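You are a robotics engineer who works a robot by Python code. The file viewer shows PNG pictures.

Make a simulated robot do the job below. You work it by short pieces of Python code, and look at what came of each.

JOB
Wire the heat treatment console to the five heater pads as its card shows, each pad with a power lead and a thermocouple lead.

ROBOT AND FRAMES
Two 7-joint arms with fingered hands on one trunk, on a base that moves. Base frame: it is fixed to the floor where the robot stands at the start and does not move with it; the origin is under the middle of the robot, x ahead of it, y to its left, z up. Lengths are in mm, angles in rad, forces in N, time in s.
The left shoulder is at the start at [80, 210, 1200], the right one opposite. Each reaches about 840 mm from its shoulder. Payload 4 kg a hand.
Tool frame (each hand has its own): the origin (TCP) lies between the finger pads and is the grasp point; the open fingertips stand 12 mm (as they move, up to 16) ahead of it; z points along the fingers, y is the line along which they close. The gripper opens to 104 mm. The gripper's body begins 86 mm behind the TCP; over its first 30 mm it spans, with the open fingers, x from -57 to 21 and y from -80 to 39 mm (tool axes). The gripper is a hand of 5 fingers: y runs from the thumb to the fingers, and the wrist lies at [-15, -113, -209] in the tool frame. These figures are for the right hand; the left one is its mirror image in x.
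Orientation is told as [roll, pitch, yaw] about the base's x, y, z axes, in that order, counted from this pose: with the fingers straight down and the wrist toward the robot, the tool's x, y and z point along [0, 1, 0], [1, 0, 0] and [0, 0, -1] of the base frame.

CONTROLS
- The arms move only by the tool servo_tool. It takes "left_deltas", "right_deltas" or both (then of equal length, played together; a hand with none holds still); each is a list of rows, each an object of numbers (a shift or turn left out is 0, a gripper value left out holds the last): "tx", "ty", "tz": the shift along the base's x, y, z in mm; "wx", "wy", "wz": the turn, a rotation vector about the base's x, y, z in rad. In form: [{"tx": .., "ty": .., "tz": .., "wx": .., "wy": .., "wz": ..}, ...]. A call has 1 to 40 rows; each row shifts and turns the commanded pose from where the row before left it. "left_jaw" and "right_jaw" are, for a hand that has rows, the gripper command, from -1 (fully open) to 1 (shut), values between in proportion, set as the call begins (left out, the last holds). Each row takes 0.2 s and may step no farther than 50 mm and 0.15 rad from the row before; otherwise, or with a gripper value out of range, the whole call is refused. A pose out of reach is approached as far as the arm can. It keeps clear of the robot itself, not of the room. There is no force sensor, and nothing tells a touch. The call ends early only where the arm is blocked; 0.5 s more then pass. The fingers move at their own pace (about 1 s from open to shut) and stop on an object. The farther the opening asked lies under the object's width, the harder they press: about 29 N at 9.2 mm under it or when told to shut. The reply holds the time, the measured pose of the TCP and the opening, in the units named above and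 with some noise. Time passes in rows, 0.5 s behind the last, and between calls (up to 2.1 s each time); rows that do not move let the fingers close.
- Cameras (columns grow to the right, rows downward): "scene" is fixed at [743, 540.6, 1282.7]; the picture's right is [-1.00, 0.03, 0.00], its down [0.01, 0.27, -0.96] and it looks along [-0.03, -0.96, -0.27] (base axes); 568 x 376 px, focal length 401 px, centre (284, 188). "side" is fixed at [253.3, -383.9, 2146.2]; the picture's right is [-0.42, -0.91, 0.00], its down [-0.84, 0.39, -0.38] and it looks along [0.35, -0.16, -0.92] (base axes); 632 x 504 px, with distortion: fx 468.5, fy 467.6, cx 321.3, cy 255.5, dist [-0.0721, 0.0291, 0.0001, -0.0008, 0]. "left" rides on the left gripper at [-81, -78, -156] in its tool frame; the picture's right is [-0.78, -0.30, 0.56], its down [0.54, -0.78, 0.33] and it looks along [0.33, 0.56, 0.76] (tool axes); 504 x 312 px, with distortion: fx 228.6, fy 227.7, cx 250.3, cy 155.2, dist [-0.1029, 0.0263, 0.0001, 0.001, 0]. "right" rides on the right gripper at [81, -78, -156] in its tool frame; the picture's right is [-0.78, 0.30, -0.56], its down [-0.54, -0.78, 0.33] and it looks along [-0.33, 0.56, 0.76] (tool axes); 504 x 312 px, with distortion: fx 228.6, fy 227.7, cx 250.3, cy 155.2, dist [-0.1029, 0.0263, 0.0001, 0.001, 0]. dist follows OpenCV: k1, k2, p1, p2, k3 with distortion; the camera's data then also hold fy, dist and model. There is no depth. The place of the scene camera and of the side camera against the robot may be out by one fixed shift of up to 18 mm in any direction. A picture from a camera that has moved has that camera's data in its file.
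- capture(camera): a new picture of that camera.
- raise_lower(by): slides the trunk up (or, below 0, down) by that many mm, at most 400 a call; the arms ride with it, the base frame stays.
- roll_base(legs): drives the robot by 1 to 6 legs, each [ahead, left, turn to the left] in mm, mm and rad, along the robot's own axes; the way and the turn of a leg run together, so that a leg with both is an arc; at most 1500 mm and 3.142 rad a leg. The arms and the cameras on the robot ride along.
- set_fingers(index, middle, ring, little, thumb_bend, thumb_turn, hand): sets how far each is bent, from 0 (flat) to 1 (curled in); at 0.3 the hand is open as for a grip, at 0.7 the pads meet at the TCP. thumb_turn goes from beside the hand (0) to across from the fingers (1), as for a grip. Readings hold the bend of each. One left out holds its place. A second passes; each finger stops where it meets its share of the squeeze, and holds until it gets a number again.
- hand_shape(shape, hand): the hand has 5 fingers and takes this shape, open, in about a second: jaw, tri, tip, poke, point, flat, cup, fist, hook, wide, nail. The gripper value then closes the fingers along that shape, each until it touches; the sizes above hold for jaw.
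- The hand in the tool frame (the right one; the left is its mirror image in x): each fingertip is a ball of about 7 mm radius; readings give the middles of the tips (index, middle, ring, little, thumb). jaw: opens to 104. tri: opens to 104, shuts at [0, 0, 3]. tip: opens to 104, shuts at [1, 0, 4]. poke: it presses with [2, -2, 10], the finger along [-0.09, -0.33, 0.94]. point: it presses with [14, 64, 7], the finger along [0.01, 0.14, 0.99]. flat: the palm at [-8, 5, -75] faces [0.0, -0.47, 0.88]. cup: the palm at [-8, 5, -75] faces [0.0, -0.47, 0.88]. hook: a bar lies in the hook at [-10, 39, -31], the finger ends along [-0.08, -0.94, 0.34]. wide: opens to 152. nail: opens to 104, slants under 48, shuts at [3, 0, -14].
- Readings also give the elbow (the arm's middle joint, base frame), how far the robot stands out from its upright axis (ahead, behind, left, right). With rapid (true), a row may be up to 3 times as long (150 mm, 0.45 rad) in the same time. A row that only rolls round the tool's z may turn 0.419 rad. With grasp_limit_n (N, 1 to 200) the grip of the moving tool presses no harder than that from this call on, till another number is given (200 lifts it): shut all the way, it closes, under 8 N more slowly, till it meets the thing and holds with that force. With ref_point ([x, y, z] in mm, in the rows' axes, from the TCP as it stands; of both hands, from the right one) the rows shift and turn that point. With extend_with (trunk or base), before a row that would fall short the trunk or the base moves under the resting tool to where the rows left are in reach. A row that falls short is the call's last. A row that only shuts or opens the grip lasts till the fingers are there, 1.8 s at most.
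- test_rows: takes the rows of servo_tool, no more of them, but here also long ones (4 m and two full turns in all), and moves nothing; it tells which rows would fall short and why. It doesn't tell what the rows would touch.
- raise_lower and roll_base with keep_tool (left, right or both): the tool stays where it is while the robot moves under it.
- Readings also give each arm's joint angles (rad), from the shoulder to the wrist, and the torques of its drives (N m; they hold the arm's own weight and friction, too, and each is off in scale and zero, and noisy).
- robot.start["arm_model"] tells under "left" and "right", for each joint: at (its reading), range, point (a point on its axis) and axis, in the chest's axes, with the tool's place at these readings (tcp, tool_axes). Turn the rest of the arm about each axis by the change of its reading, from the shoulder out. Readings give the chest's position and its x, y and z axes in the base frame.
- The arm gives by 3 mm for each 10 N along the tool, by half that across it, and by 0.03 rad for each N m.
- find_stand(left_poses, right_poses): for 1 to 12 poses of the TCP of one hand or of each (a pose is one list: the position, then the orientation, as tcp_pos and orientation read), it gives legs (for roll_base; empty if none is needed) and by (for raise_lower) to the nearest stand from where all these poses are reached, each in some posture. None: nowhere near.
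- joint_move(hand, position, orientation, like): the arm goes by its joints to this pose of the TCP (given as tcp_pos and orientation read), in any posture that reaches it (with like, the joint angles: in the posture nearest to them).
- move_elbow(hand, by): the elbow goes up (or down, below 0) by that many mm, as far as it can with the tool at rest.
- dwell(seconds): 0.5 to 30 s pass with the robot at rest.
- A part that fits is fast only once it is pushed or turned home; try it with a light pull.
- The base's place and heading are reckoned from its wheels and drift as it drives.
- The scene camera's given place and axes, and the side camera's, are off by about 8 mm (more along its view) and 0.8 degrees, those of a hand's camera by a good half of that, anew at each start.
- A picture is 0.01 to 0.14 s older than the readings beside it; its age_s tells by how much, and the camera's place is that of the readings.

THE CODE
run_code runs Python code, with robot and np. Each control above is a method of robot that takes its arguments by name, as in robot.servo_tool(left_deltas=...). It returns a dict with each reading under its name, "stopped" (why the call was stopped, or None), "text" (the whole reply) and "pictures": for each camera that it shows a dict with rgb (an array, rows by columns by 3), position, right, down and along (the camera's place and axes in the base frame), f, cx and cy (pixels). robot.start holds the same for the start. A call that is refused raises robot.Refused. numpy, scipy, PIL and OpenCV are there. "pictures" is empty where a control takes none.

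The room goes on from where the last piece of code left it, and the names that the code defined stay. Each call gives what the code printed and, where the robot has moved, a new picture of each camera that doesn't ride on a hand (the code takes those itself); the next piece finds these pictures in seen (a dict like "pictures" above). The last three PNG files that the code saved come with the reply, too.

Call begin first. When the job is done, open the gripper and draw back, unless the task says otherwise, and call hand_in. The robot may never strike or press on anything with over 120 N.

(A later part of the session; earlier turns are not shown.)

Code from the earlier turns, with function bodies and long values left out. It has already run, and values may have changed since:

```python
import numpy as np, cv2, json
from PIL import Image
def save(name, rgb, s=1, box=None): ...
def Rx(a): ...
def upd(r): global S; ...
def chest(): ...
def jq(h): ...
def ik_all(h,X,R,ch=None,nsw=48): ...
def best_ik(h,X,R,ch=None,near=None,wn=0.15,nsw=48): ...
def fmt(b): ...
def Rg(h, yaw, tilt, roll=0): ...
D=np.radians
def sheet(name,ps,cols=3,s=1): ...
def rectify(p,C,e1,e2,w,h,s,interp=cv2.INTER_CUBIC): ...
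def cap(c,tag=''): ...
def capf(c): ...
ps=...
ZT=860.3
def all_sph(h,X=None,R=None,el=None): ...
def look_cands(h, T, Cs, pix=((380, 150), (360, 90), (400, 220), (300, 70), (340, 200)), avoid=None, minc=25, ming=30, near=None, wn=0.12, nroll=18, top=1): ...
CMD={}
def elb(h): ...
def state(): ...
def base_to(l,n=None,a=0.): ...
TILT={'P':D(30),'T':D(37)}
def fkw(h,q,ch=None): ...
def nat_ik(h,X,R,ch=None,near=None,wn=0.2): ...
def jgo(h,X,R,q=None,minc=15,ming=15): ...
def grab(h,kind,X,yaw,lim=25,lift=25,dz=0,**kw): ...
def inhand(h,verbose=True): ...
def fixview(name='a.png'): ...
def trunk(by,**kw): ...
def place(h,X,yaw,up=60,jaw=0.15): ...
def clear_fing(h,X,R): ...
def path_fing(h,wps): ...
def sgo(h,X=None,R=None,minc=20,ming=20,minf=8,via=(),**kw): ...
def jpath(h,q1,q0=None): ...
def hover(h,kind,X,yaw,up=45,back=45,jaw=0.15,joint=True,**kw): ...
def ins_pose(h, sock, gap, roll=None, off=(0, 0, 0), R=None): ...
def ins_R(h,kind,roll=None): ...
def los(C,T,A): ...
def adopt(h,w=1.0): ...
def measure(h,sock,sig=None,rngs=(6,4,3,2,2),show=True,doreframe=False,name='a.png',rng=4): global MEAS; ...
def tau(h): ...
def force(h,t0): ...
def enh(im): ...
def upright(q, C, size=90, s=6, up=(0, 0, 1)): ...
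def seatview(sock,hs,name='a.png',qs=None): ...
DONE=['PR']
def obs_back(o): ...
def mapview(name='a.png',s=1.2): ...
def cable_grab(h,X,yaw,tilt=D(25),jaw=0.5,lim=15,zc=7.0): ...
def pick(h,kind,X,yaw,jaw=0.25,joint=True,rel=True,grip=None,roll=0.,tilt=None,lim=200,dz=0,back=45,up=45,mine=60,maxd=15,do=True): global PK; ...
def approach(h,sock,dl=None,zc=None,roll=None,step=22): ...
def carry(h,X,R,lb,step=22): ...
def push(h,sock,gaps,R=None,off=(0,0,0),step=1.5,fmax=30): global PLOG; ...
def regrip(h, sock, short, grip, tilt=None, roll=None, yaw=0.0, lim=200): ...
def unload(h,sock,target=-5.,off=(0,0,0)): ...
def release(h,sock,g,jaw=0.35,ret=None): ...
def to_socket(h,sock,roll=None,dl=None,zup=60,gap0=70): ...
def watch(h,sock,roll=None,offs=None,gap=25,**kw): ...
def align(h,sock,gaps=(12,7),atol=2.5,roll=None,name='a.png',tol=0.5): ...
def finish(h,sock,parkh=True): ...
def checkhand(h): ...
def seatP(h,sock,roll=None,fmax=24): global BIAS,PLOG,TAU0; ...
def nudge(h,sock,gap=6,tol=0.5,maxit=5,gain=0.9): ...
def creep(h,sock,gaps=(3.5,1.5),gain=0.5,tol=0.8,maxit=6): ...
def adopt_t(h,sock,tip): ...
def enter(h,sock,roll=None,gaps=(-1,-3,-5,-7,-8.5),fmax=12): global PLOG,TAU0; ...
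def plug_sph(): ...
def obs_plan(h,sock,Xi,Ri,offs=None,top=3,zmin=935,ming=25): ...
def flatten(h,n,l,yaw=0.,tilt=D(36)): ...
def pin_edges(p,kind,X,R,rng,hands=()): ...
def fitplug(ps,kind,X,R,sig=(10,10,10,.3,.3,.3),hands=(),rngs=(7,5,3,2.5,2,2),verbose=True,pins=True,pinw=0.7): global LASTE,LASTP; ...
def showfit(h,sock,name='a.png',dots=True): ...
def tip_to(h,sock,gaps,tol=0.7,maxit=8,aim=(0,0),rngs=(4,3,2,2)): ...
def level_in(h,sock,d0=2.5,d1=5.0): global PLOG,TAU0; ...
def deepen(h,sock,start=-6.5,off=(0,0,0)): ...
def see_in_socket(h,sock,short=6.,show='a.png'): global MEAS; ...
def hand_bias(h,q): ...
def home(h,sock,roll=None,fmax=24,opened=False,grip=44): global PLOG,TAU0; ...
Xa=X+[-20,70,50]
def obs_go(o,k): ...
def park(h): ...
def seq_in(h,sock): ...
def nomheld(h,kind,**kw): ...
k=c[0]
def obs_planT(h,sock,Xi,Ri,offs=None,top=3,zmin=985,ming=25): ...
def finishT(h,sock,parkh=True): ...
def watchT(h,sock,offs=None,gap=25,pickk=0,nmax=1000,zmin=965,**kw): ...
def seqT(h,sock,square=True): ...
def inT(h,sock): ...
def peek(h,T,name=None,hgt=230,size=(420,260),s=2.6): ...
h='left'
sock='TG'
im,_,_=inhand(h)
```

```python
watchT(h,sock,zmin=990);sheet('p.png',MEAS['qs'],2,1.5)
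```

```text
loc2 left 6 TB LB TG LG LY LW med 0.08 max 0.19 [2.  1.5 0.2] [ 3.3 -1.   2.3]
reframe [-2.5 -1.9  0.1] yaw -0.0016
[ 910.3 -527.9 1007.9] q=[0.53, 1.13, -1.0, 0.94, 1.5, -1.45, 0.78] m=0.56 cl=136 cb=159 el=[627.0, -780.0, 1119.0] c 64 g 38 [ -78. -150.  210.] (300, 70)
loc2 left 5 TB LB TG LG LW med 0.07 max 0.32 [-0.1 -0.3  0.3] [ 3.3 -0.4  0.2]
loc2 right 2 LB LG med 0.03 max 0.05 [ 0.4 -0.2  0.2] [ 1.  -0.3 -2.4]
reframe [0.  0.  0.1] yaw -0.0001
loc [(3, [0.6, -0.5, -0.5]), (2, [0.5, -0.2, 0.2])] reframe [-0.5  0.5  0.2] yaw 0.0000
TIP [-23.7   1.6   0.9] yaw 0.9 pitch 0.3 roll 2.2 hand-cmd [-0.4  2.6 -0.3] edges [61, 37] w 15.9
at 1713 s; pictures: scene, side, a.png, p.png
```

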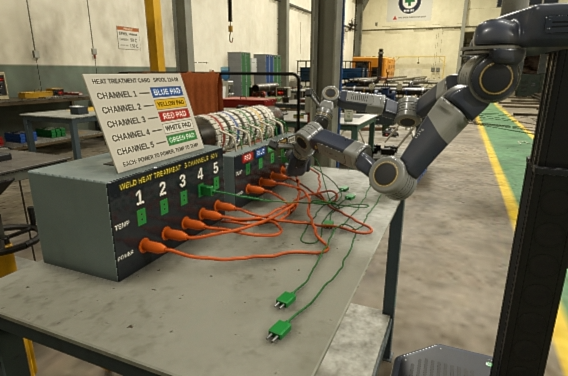

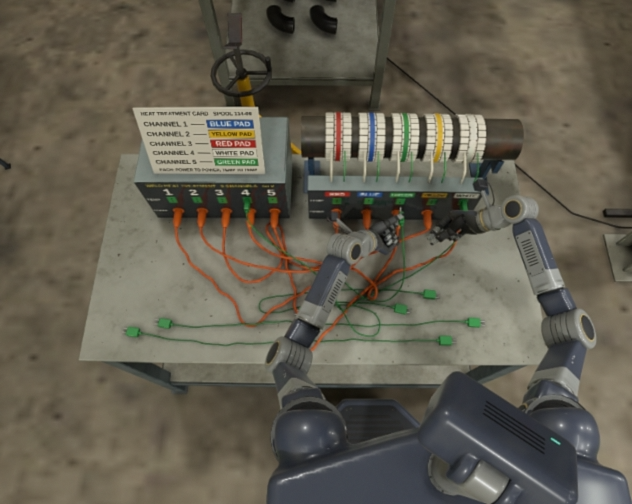

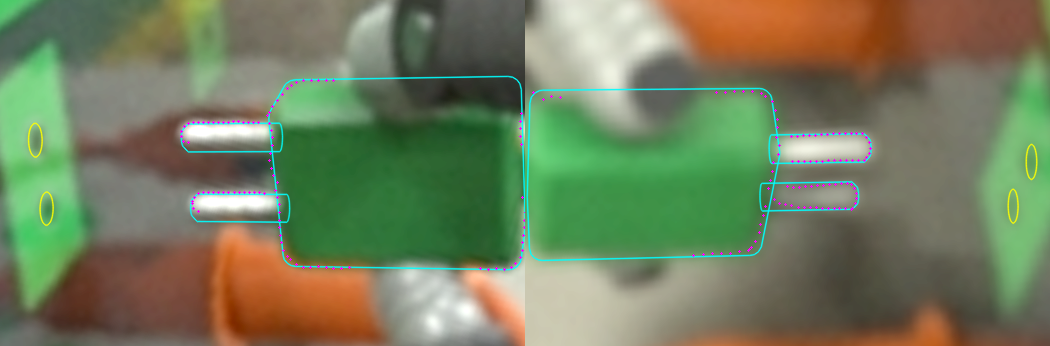

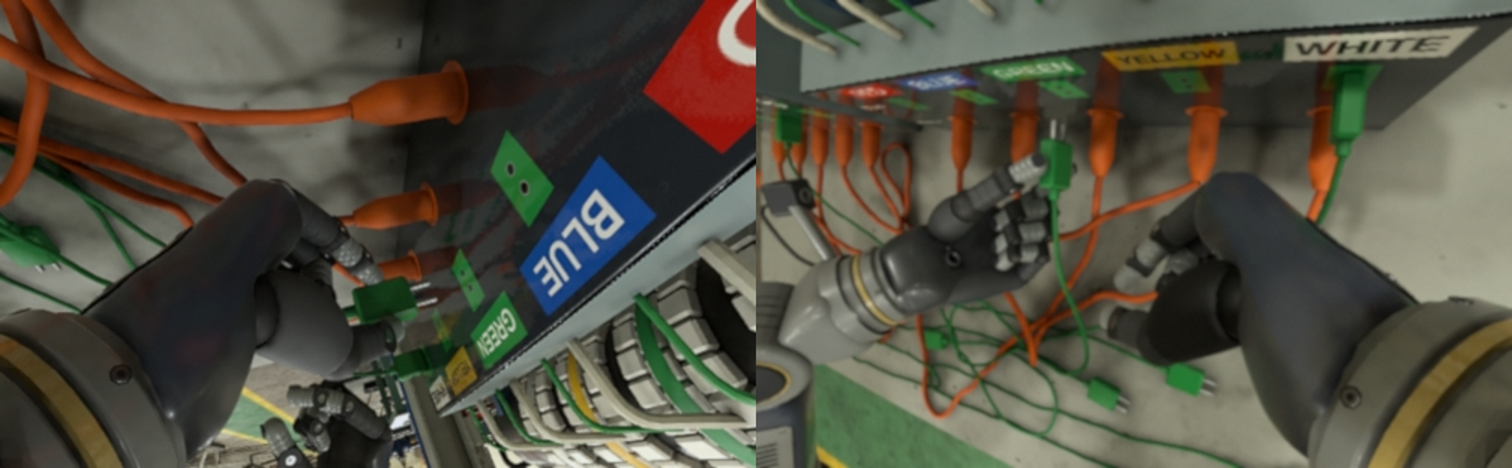

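```python
print(seqT(h,sock))
```

```text
loc [(3, [-0.7, 0.1, -0.2]), (2, [0.3, 0.3, 0.3])] TIP [-17.8   1.7  -1.4] yaw 1.3 pitch -2.2 roll 1.1 hand-cmd [-0.9  3.1 -0.5] edges [60, 38] w 16.0
loc [(2, [-0.4, 0.4, -0.1]), (2, [0.3, 0.4, 0.2])] TIP [-11.7   0.    1. ] yaw 1.2 pitch -1.0 roll -0.5 hand-cmd [-0.5  2.7  0.4] edges [60, 39] w 16.0
loc [(1, [-0.3, -0.1, -0.3]), (2, [0.3, 0.3, 0.3])] TIP [-6.2  0.1 -0.3] yaw 0.9 pitch -1.0 roll 2.3 hand-cmd [0. 0. 0.] edges [60, 36] w 16.0
loc [(1, [0.3, 0.4, -0.3]), (2, [0.3, 0.3, 0.3])] TIP [-3.4  0.2  0.8] yaw 0.5 pitch -1.1 roll 0.2 hand-cmd [0. 0. 0.] edges [60, 38] w 16.0
loc [(1, [-0.1, 0.0, -0.1]), (2, [0.3, 0.3, 0.2])] TIP [-2.9  0.3 -0.3] yaw 0.9 pitch -1.1 roll 1.8 hand-cmd [0. 0. 0.] edges [60, 37] w 16.0
depth:dev/F 0:-0.3/1(-1,-0) 2:0.6/0(-0,-0) 4:0.2/1(-0,0) 6:-0.2/3(-1,-1) 8:-0.1/5(-1,-0) w 14.6 [[0.2, 15.0, 4.6], [-1.0, -18.7, 3.8]]
loc [(2, [-0.6, 0.1, 0.3]), (2, [0.3, 0.4, 0.2])] TIP [ 5.  -0.4 -0.3] yaw 1.3 pitch 0.2 roll 1.0 hand-cmd [-1.6  2.4 -0.8] edges [58, 39] w 14.6
depth:dev/F 10:-1.0/3(-1,-0) 11:-1.0/5(-2,-1) 12:-2.6/7(-0,-0) 14:-3.5/8(-1,-0) 16:-3.8/10(-1,0) 17:-5.1/12(-2,-1) 18:-2.6/10(-2,-1) 20:-3.3/10(-1,-1) 22:-4.7/13(-2,-1) 23:-5.9/15(-2,-1) 24:-6.7/17(-2,-2) LIMIT w 14.7 [[0.2, 15.0, 4.6], [1.1, -18.4, 3.1]]
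in socket: face [ 1.2 -8.9  0.1] tail [-23.   -2.5   0.3] edges [24, 26]
True
at 1731 s; pictures: scene, side, p.png, a.png, b.png
```

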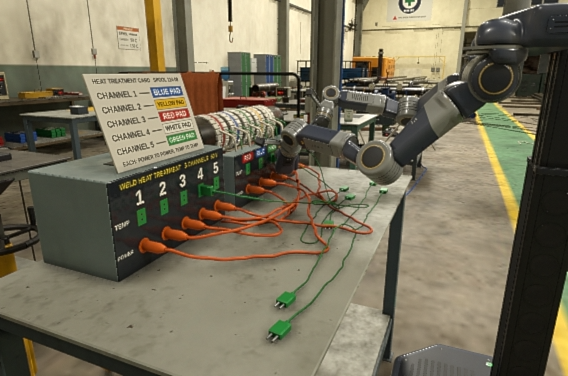

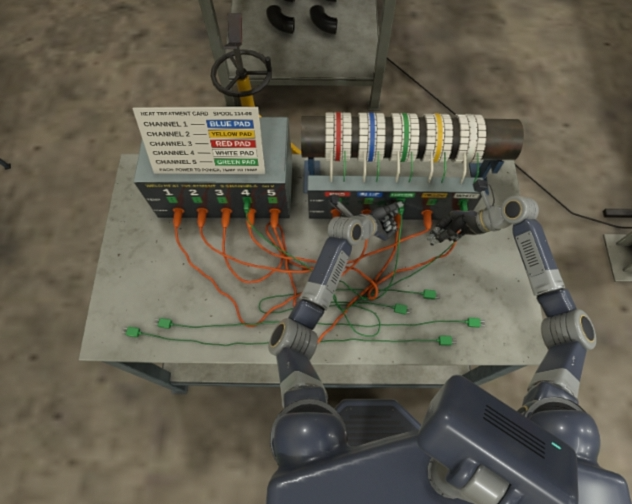

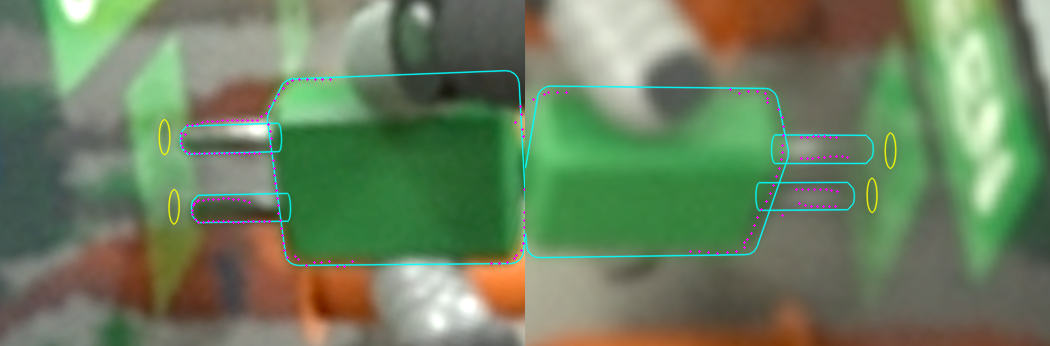

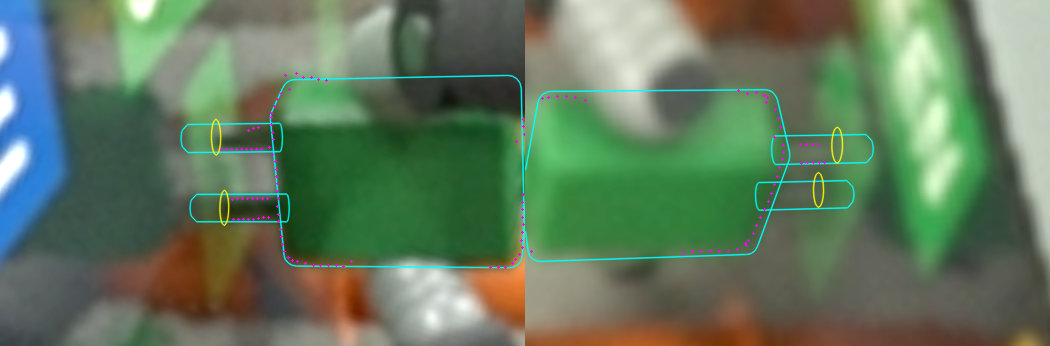

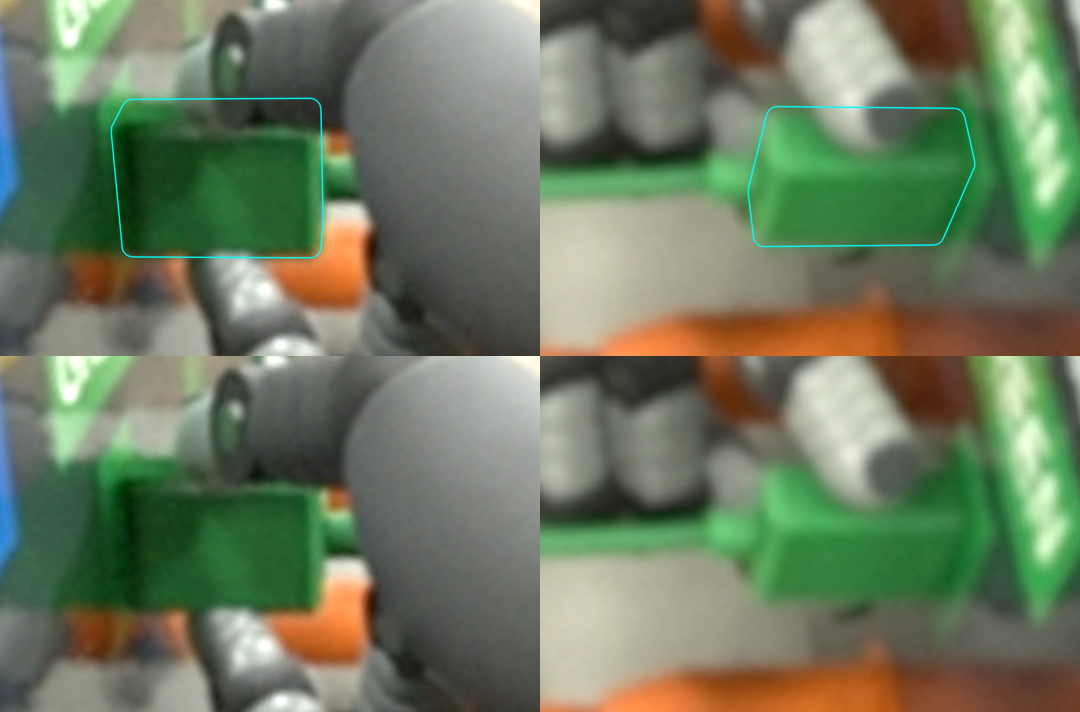

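```python
finishT(h,sock);print(DONE);base_to(-130,n=300);mapview('a.png')
p,im=peek('right',(750,-210),'p.png',hgt=250)
```

```text
pulled with 3.8 N at 13.4 dev [ 1.8  4.1 -1.3]
go left off by [ 0.   5.4 -0.4] 0.007
go left off by [ 0.3  4.6 -0.5] 0.004
['PR', 'PG', 'P5', 'PW', 'P4', 'P3', 'P2', 'PY', 'PB', 'P1', 'TW', 'T4', 'TG']
base [295.384, -128.982, 0.009] dt 2.8
at 1755 s; pictures: scene, side, b.png, a.png, p.png
```

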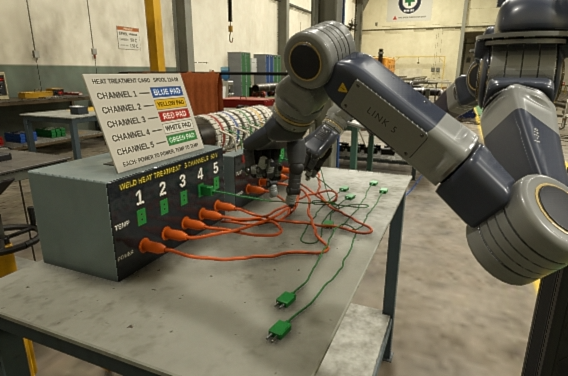

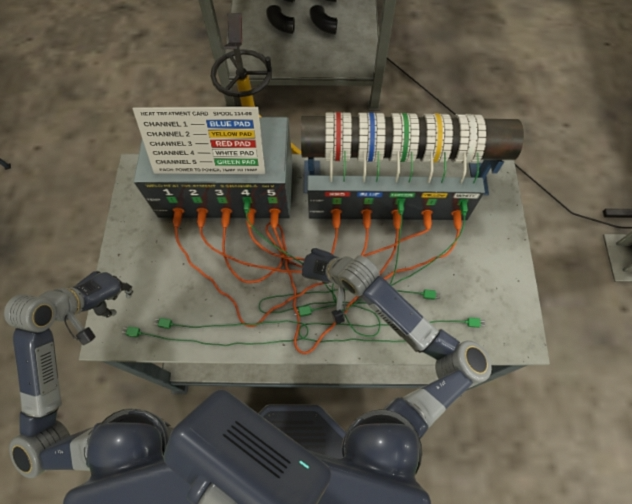

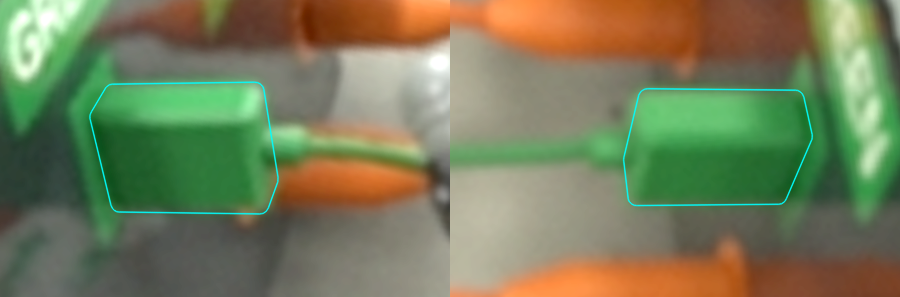

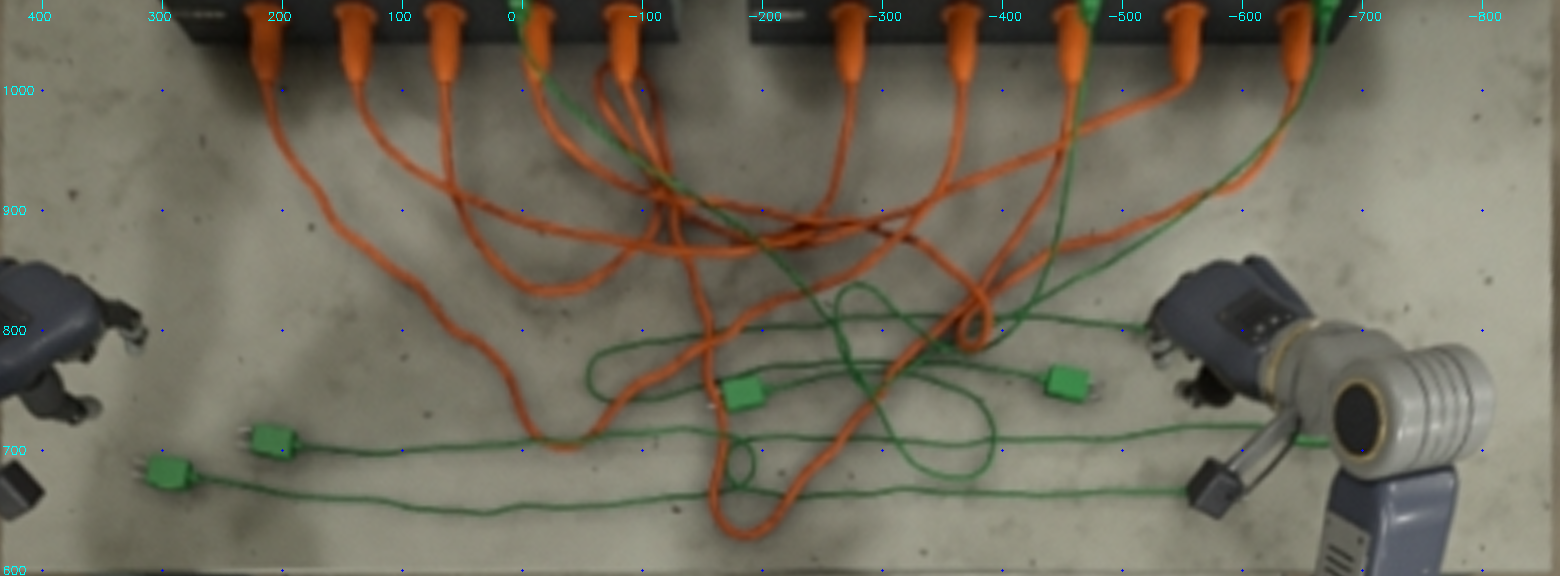

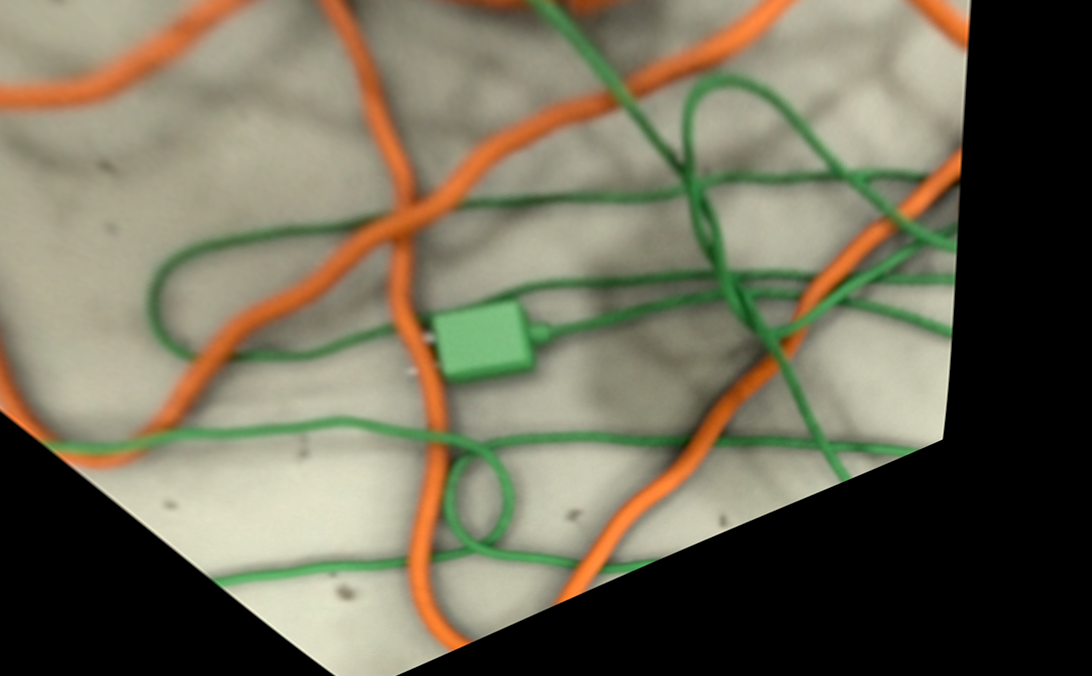

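```python
h='right'
T=np.array([695,-180,865.])
c=look_cands(h,T,[T+[0,0,170],T+[-30,-30,170],T+[30,-30,170],T+[-30,30,170]],pix=((380,150),(360,110),(400,110),(420,150)),avoid=all_sph('left'),minc=25,top=200,wn=0.1)
c=[k for k in c if k[3][1][5]<0 and k[1][2]>925];print(len(c));k=c[0];print(k[1],fmt(k[3]))
Xa=k[1]+[0,0,60];jgo(h,Xa,k[2],best_ik(h,Xa,k[2],near=k[3][1],wn=2)[1]);sgo(h,k[1],k[2],hold=3)
ps=[cap(h) for i in range(3)];p=ps[0];p['rgb']=np.mean([q['rgb'] for q in ps],0).astype(np.uint8)
save('a.png',enh(rectify(p,(710,-175,ZT+4),(0,-1,0),(-1,0,0),160,140,6.5)[0]))
```

```text
0
Traceback (most recent call last):
  File "code159", line 4, in <module>
    c=[k for k in c if k[3][1][5]<0 and k[1][2]>925];print(len(c));k=c[0];print(k[1],fmt(k[3]))
                                                                     ~^^^
IndexError: list index out of range
at 1755 s; pictures: none, as the robot has not moved
```

```python
c=look_cands(h,T,[T+[0,0,215],T+[-40,-40,210],T+[40,-40,210],T+[-40,40,210],T+[0,-80,200]],pix=((380,150),(360,110),(400,110),(420,150),(330,80)),avoid=all_sph('left'),minc=25,top=200,wn=0.1)
c=[k for k in c if k[3][1][5]<0 and k[1][2]>935];print(len(c));k=c[0];print(k[1],fmt(k[3]),k[6:])
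Xa=k[1]+[0,0,60];jgo(h,Xa,k[2],best_ik(h,Xa,k[2],near=k[3][1],wn=2)[1]);sgo(h,k[1],k[2],hold=3)
ps=[cap(h) for i in range(3)];p=ps[0];p['rgb']=np.mean([q['rgb'] for q in ps],0).astype(np.uint8)
save('a.png',enh(rectify(p,(710,-175,ZT+4),(0,-1,0),(-1,0,0),160,140,6.5)[0]))
```

```text
73
[ 797.9 -162.7  949.2] q=[0.66, 1.01, -1.45, 1.7, 1.01, -1.06, -0.67] m=0.87 cl=181 cb=159 el=[568.0, -505.0, 1097.0] (1, (420, 150))
at 1758 s; pictures: scene, side, a.png
```

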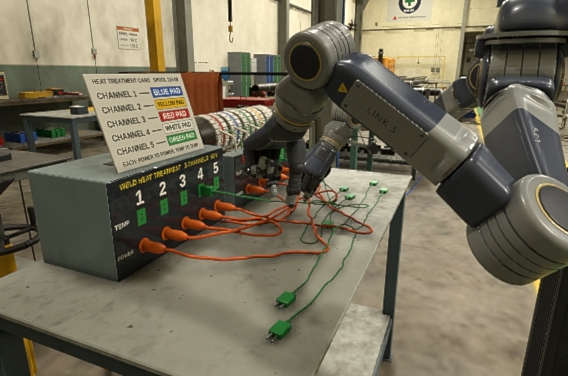

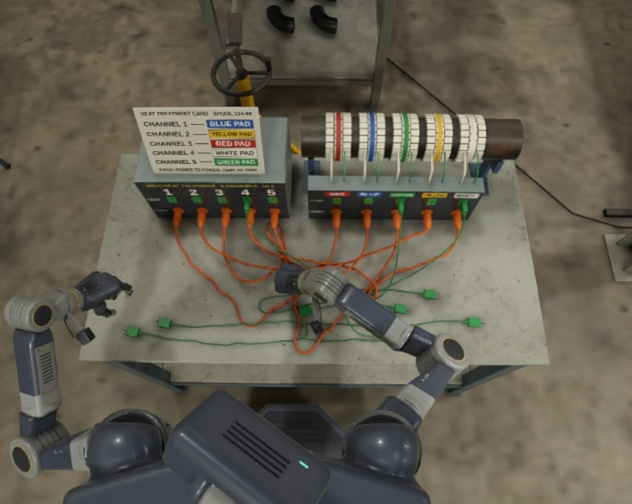

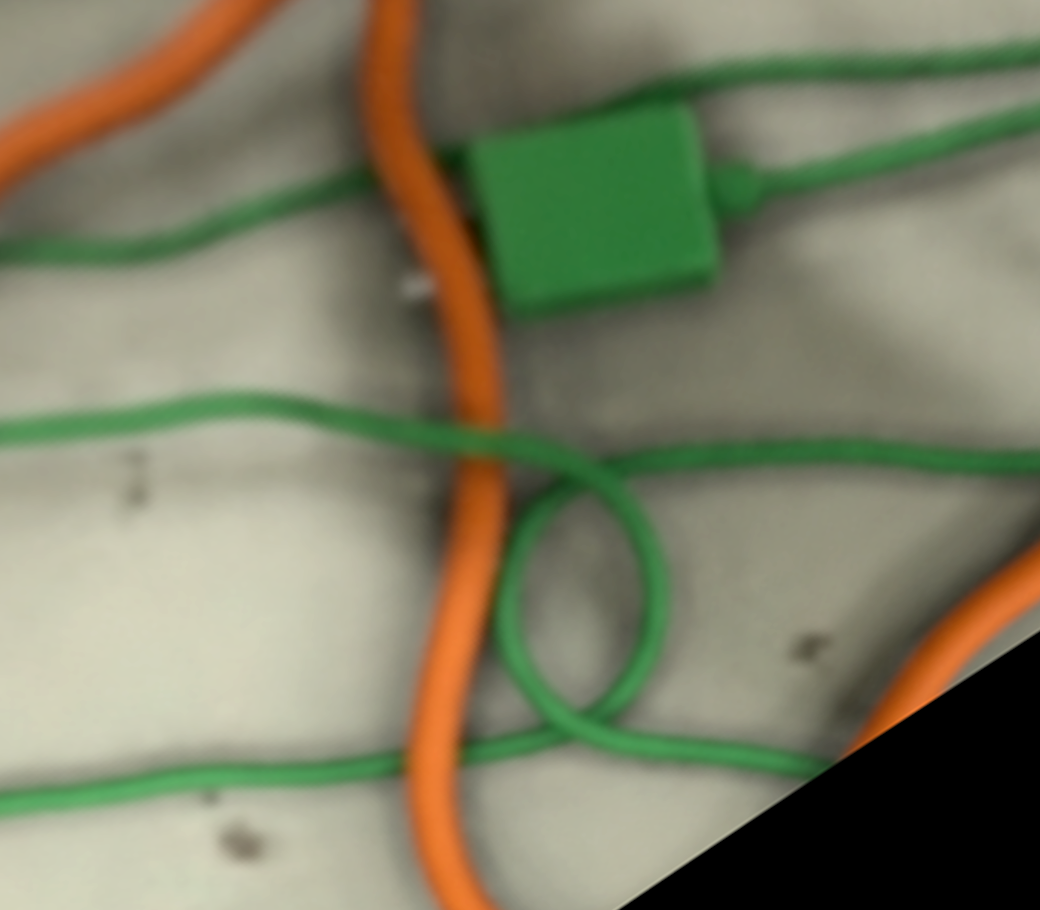

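```python
h='right';sgo(h,CMD[h][0]+[-30,0,100]);park(h);base_to(170,n=280)
pick(h,'T',(710,224),D(86),lim=25,jaw=0.28,do=False);print(PK);state()
```

```text
base [278.981, 169.961, 0.006] dt 2.7
q=[1.32, 0.49, -1.99, 1.95, 0.25, -0.85, 1.15] m=0.55 cl=145 cb=69 el=[381.0, -186.0, 998.0]
loc2 right no match
reloc failed
loc2 right no match
fit [707.1 218.8 866.6] axis [0.173, 0.983, -0.064] [85] [45]
yaw 80.0
look first
(array([707.1, 218.8, 866.6]), np.float64(1.3967924109432663))
left [ 684.1  539.3 1079.8] [1.51, 1.1, -1.0, 1.81, 1.5, -1.62, -0.47] el [ 359.   642.6 1109.9] w 36.8
right [705.8 160.2 916.4] [1.31, 0.48, -1.95, 2.0, 0.27, -0.92, 1.13] el [ 388.4 -184.1  994.7] w 33.2
chest [ 283.6  170.9 1257. ]
at 1773 s; pictures: scene, side, a.png
```

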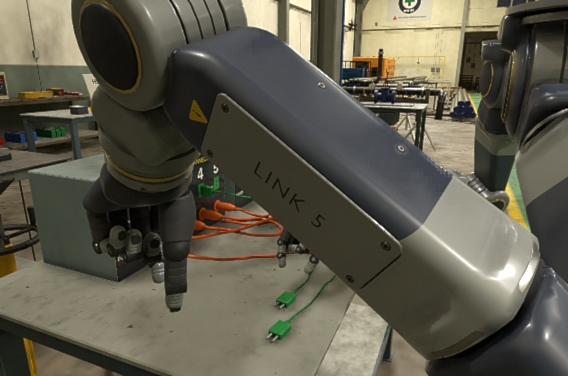

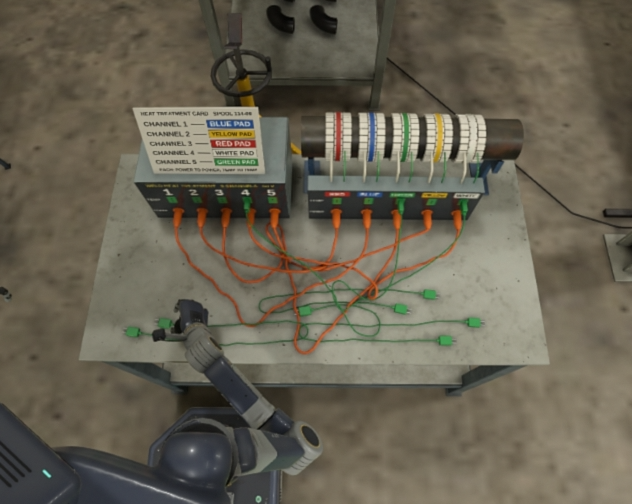

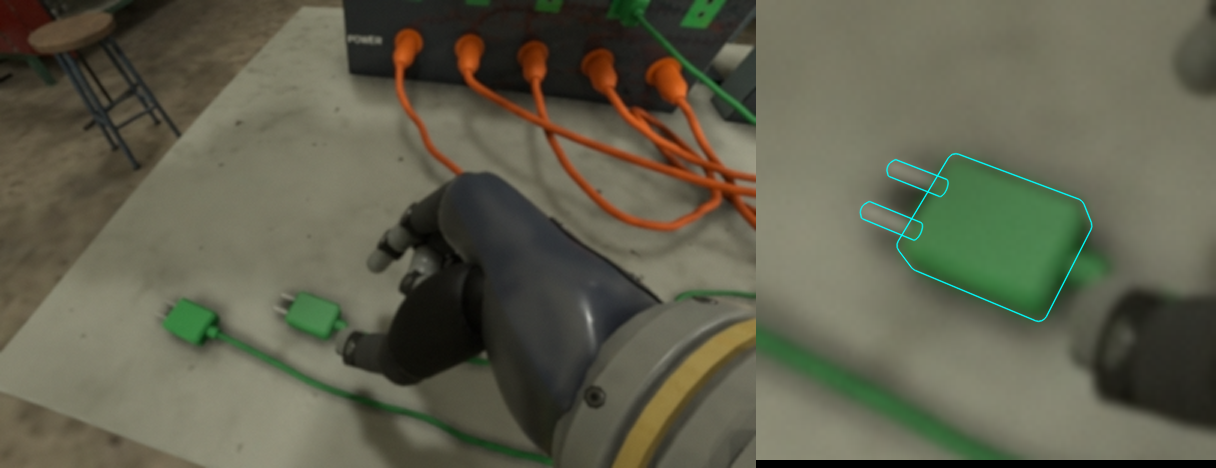

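```python
grab(h,'T',*PK,lim=25); checkhand(h)
sgo(h,(730,150,1050),Rg(h,D(70),TILT['T']),step=20)
sgo(h,(740,20,1200),Rg(h,D(55),TILT['T']),step=20)
trunk(150);base_to(-30,n=280);fixview('a.png');state()
```

```text
down err [-0.5 -0.9 -0.3]
width 22.9 [[1.5, 17.1, 2.8], [-9.0, -1.5, -58.9], [0.9, -15.9, 2.3]]
width 22.6 [[1.5, 17.1, 2.8], [-9.0, -1.5, -58.9], [2.1, -15.9, 1.5]]
in hand: shift [ 2.4  0.5 -0.2] turn deg [-3.5  0.3  3.1] edges 56 w 22.6
Traceback (most recent call last):
  File "code162", line 3, in <module>
    sgo(h,(740,20,1200),Rg(h,D(55),TILT['T']),step=20)
    ~~~^^^^^^^^^^^^^^^^^^^^^^^^^^^^^^^^^^^^^^^^^^^^^^^
  File "code44", line 25, in sgo
    if 'every row is in reach' not in t['text']: raise Exception(t['text'][:600])
                                                 ^^^^^^^^^^^^^^^^^^^^^^^^^^^^^^^^
Exception: right hand would fall short: row 2, 3 (row 2: joint 1, 2 at its end (1 is at the shoulder); short by 33.0 mm and 0.035 rad; another posture of the arm reaches the last pose; with extend_with the robot looks for a place from which the rows are in reach)
right fingertips at the last pose, as now bent (base frame): [[690.0, -320.0, 1197.0], [643.0, -325.0, 1242.0], [627.0, -332.0, 1238.0], [616.0, -337.0, 1234.0], [677.0, -290.0, 1201.0]]
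at 1782 s; pictures: scene, side, p.png
```

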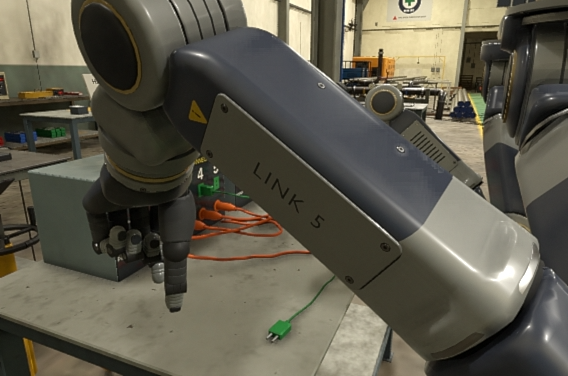

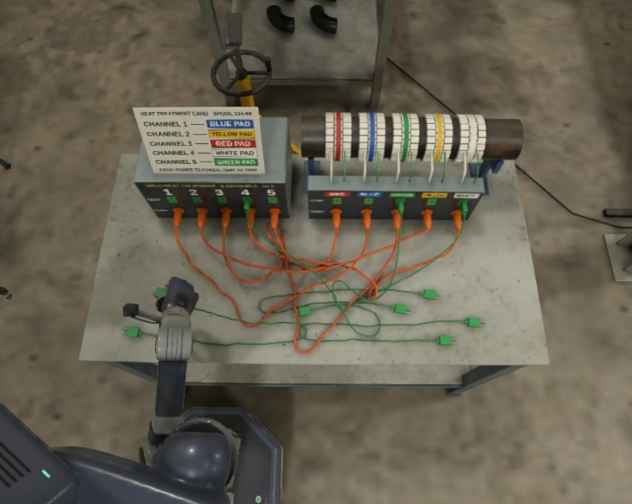

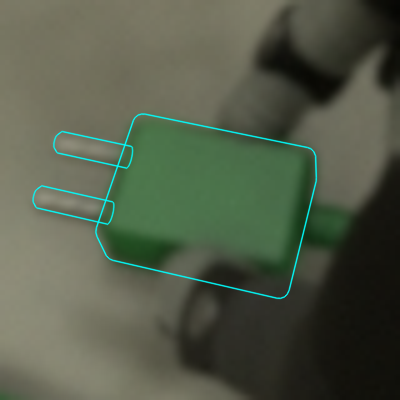

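```python
state()
upd(robot.move_elbow(hand='right',by=120));state()
sgo(h,(750,20,1180),Rg(h,D(60),TILT['T']),step=20)
trunk(150);base_to(-30,n=280);fixview('a.png');state()
```

```text
left [ 684.1  539.8 1079.5] [1.51, 1.1, -1.0, 1.82, 1.5, -1.62, -0.47] el [ 359.   642.6 1109.9] w 36.8
right [ 729.4  152.2 1050.2] [1.7, -0.58, -1.94, 2.2, -0.32, -1.48, 0.48] el [ 363.8  120.7 1002. ] w 22.0
chest [ 284.5  172.2 1256.7]
left [ 684.9  541.3 1079.7] [1.51, 1.1, -1.0, 1.82, 1.5, -1.62, -0.47] el [ 359.   642.6 1109.9] w 36.8
right [ 729.1  152.5 1049.8] [1.57, -1.08, -1.58, 2.2, -0.48, -1.28, 0.01] el [ 339.5  226.6 1118.4] w 21.3
chest [ 284.3  172.6 1256.9]
Traceback (most recent call last):
  File "code163", line 3, in <module>
    sgo(h,(750,20,1180),Rg(h,D(60),TILT['T']),step=20)
    ~~~^^^^^^^^^^^^^^^^^^^^^^^^^^^^^^^^^^^^^^^^^^^^^^^
  File "code44", line 25, in sgo
    if 'every row is in reach' not in t['text']: raise Exception(t['text'][:600])
                                                 ^^^^^^^^^^^^^^^^^^^^^^^^^^^^^^^^
Exception: right hand would fall short: row 1, 2 (row 1: joint 1, 2 at its end (1 is at the shoulder); short by 5.0 mm and 0.0 rad; another posture of the arm reaches the last pose; with extend_with the robot looks for a place from which the rows are in reach)
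right fingertips at the last pose, as now bent (base frame): [[701.0, -325.0, 1178.0], [654.0, -333.0, 1222.0], [638.0, -341.0, 1218.0], [628.0, -347.0, 1214.0], [682.0, -297.0, 1179.0]]
at 1785 s; pictures: scene, side
```

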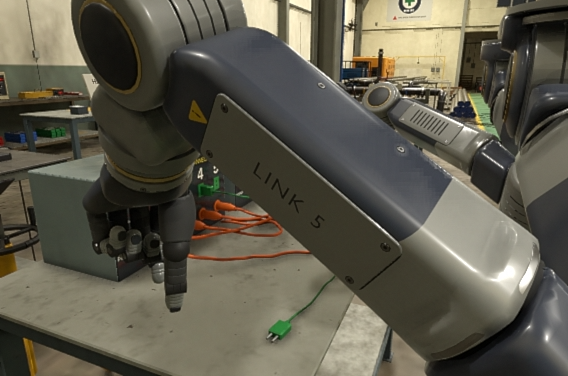

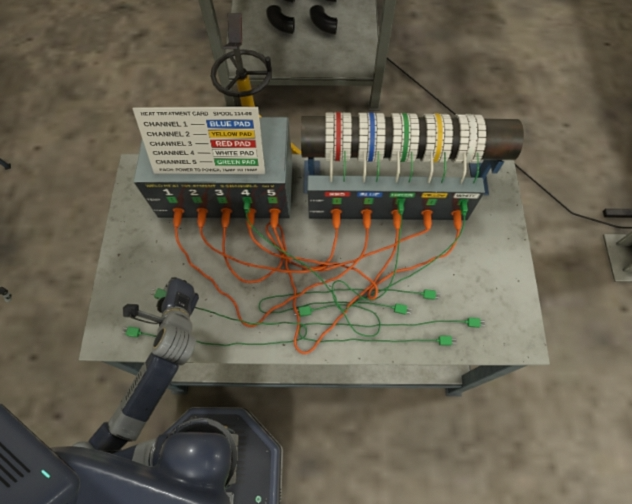

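```python
X=np.array([760,80,1100.]);R=Rg(h,D(65),TILT['T']);b=nat_ik(h,X,R);print(fmt(b),jpath(h,b[1]))
jgo(h,X,R,b[1]);state()
sgo(h,(760,20,1180),Rg(h,D(60),TILT['T']),step=20)
trunk(150);base_to(-30,n=280);fixview('a.png');state()
```

```text
q=[0.69, 0.76, -1.0, 2.19, 0.43, -1.65, 1.4] m=0.36 cl=141 cb=122 el=[506.0, -173.0, 1033.0] (62, 96, 953)
Traceback (most recent call last):
  File "code164", line 2, in <module>
    jgo(h,X,R,b[1]);state()
    ~~~^^^^^^^^^^^^
  File "code25", line 23, in jgo
    r=jmove(h,X,R,q)
  File "code22", line 18, in jmove
    r=upd(robot.joint_move(**a));Xm,Rm=pose(h);CMD[h]=(np.array(X,float),R.copy())
          ~~~~~~~~~~~~~~~~^^^^^
Refused: it found no way there; nothing moved
at 1785 s; pictures: scene, side
```

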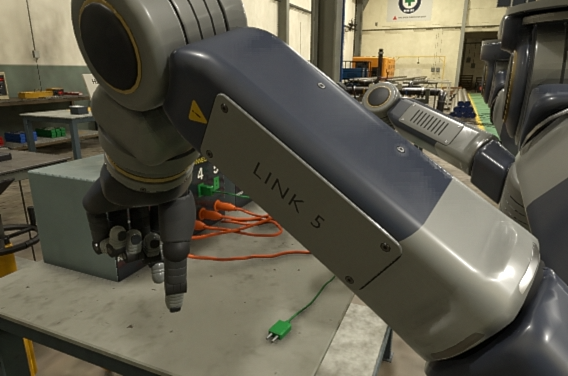

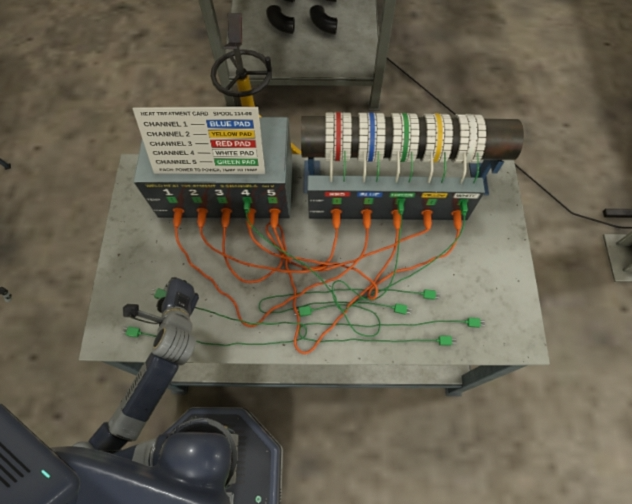

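```python
def swivel(h,qt=None,step=0.55):
    X,R=CMD[h];sols=[(m,q,el) for m,q,el,w in ik_all(h,X,R,chest(),96) if q[5]<0 and m>0.02]
    qt=nat_ik(h,X,R)[1] if qt is None else qt
    for i in range(12):
        q0=jq(h)
        if np.linalg.norm(q0-qt)<0.25: break
        c=[s for s in sols if np.linalg.norm(s[1]-q0)<step*1.5]
        s=min(c,key=lambda s:np.linalg.norm(s[1]-qt))
        if np.linalg.norm(s[1]-qt)>np.linalg.norm(q0-qt)-0.05: print('no progress');break
        jgo(h,X,R,s[1]);print(np.round(jq(h),2).tolist(),elb(h))
swivel(h);state()
```

```text
[1.62, -0.78, -1.77, 2.2, -0.4, -1.42, 0.3] [ 352.1  167.9 1040.6]
[1.61, -0.79, -1.76, 2.2, -0.41, -1.41, 0.28] [ 350.4  171.9 1042.2]
[1.61, -0.81, -1.74, 2.2, -0.41, -1.4, 0.26] [ 348.8  173.3 1047.5]
[1.6, -0.82, -1.73, 2.2, -0.42, -1.4, 0.25] [ 348.1  178.3 1049.6]
[1.6, -0.84, -1.72, 2.2, -0.43, -1.39, 0.23] [ 349.8  182.4 1053. ]
[1.6, -0.86, -1.71, 2.2, -0.43, -1.38, 0.22] [ 348.6  185.6 1060.4]
posture differs [1.6, -0.87, -1.7, 2.2, -0.44, -1.38, 0.2] [1.72, -0.56, -1.95, 2.2, -0.3, -1.49, 0.49]
[1.6, -0.87, -1.7, 2.2, -0.44, -1.38, 0.2] [ 347.7  187.5 1061. ]
posture differs [1.59, -0.89, -1.69, 2.2, -0.44, -1.37, 0.19] [1.72, -0.56, -1.95, 2.2, -0.3, -1.49, 0.49]
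[1.59, -0.89, -1.69, 2.2, -0.44, -1.37, 0.19] [ 344.5  189.5 1068.4]
posture differs [1.59, -0.89, -1.69, 2.2, -0.44, -1.37, 0.19] [1.72, -0.56, -1.95, 2.2, -0.3, -1.49, 0.49]
[1.59, -0.89, -1.69, 2.2, -0.44, -1.37, 0.19] [ 347.2  193.6 1065.8]
posture differs [1.59, -0.9, -1.68, 2.2, -0.44, -1.36, 0.17] [1.72, -0.56, -1.95, 2.2, -0.3, -1.49, 0.49]
[1.59, -0.9, -1.68, 2.2, -0.44, -1.36, 0.17] [ 346.8  194.3 1072.1]
posture differs [1.59, -0.92, -1.67, 2.2, -0.45, -1.35, 0.16] [1.72, -0.56, -1.95, 2.2, -0.3, -1.49, 0.49]
[1.59, -0.92, -1.67, 2.2, -0.45, -1.35, 0.16] [ 344.9  195.2 1072.1]
posture differs [1.59, -0.92, -1.67, 2.2, -0.45, -1.35, 0.16] [1.72, -0.56, -1.95, 2.2, -0.3, -1.49, 0.49]
[1.59, -0.92, -1.67, 2.2, -0.45, -1.35, 0.16] [ 344.9  195.2 1072.1]
left [ 684.9  541.  1079.9] [1.51, 1.1, -1.0, 1.82, 1.5, -1.62, -0.47] el [ 359.2  643.8 1108.9] w 36.8
right [ 729.6  150.2 1049.7] [1.59, -0.92, -1.67, 2.2, -0.45, -1.35, 0.16] el [ 344.9  195.2 1072.1] w 21.4
chest [ 284.3  172.  1256.7]
at 1793 s; pictures: scene, side
```

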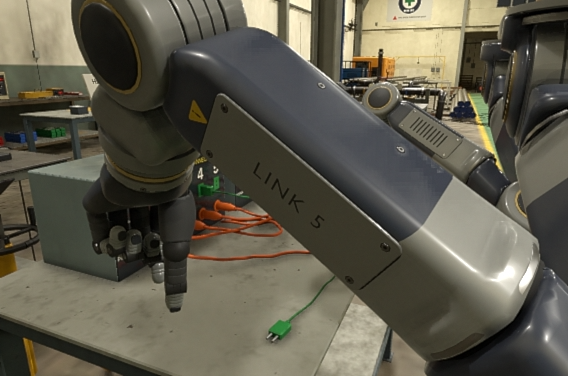

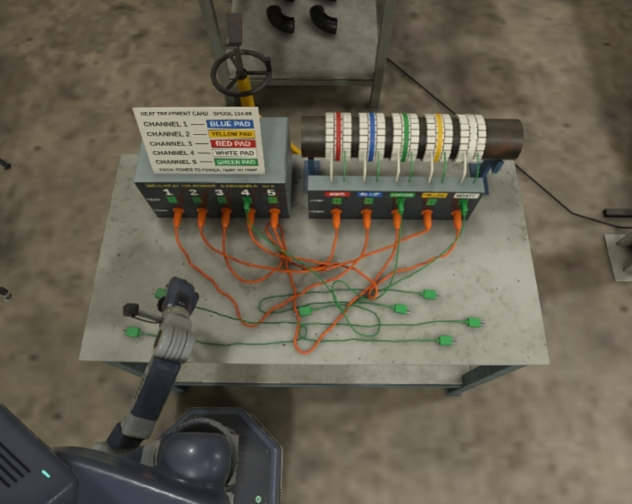

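```python
def jsteps(h,q1,n=4):
    q0=jq(h);print('path',jpath(h,q1))
    for i in range(1,n+1):
        q=q0+(q1-q0)*i/n;X,R,el,w=fkw(h,q,chest());jgo(h,X,R,q);print(X,np.round(jq(h),2).tolist())
X=np.array([790,80,1130.]);R=Rg(h,D(65),TILT['T']);b=nat_ik(h,X,R);print(fmt(b))
c,g,z=jpath(h,b[1]);assert c>50 and z>945
jsteps(h,b[1],5);state();im,_,_=inhand(h);sheet('p.png',[im],1)
```

```text
q=[0.78, 1.17, -1.17, 2.08, 0.71, -1.5, 1.66] m=0.49 cl=221 cb=158 el=[545.0, -239.0, 1133.0]
path (64, 143, 954)
[706.2 141.5 985. ] [1.42, -0.52, -1.57, 2.17, -0.23, -1.38, 0.45]
[705.5 102.1 955.3] [1.34, -0.22, -1.48, 2.15, -0.04, -1.42, 0.62]
[730.8  63.1 971.2] [1.05, 0.28, -1.29, 2.13, 0.22, -1.46, 1.01]
[ 766.9   51.4 1033.3] [0.93, 0.73, -1.25, 2.11, 0.47, -1.48, 1.35]
[ 789.2   79.7 1129.7] [0.75, 1.11, -1.12, 2.08, 0.67, -1.54, 1.62]
left [ 684.2  540.5 1079.3] [1.51, 1.09, -1.01, 1.82, 1.5, -1.62, -0.48] el [ 354.8  639.8 1112.7] w 36.8
right [ 789.4   79.7 1129.9] [0.75, 1.11, -1.12, 2.08, 0.67, -1.54, 1.62] el [ 545.7 -231.3 1118.5] w 21.4
chest [ 284.3  171.2 1259.3]
in hand: shift [-0.2 -0.7 -3.7] turn deg [-11.1   1.1  -1.2] edges 58 w 21.4
at 1801 s; pictures: scene, side, p.png
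```

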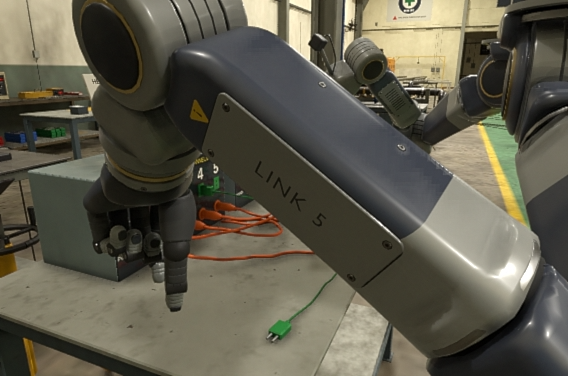

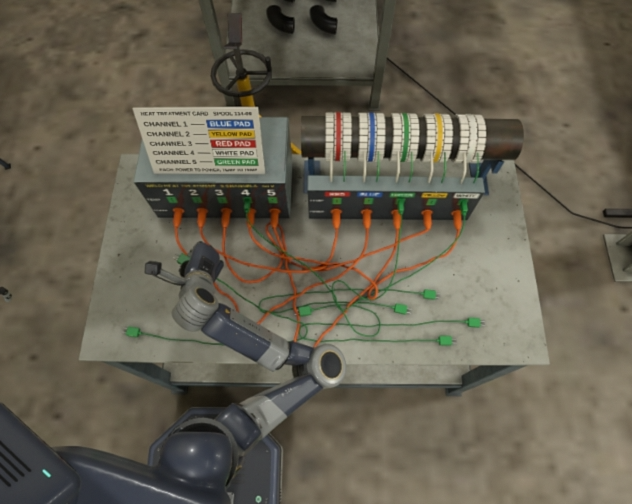

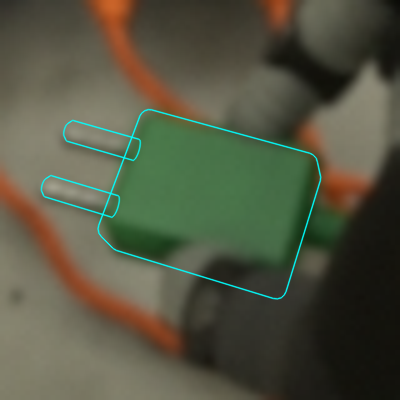

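```python
sgo(h,(740,-100,1170),Rg(h,D(70),TILT['T']),step=20)
trunk(130);base_to(-100,n=280)
def two():
    a=capf('side')['rgb'];b=capf('scene')['rgb']
    return np.hstack([np.array(Image.fromarray(a).crop((70,200,570,380)).resize((1000,360),Image.BICUBIC)),np.array(Image.fromarray(b).crop((200,120,440,350)).resize((376,360),Image.BICUBIC))])
i1=two();base_to(-330,n=280);i2=two();save('a.png',np.vstack([i1,i2]));state()
```

```text
base [280.895, -101.785, 0.003] dt 3.4
base [278.727, -328.065, 0.004] dt 3.5
left [ 682.5   41.8 1209.5] [1.51, 1.1, -1.0, 1.82, 1.5, -1.62, -0.47] el [ 356.1  147.6 1240. ] w 36.8
right [ 737.1 -598.4 1300.2] [1.32, 1.08, -0.83, 2.05, 1.26, -1.53, 0.97] el [ 409.9 -787.1 1231.4] w 21.8
chest [ 282.3 -326.9 1387.2]
at 1815 s; pictures: scene, side, a.png
```

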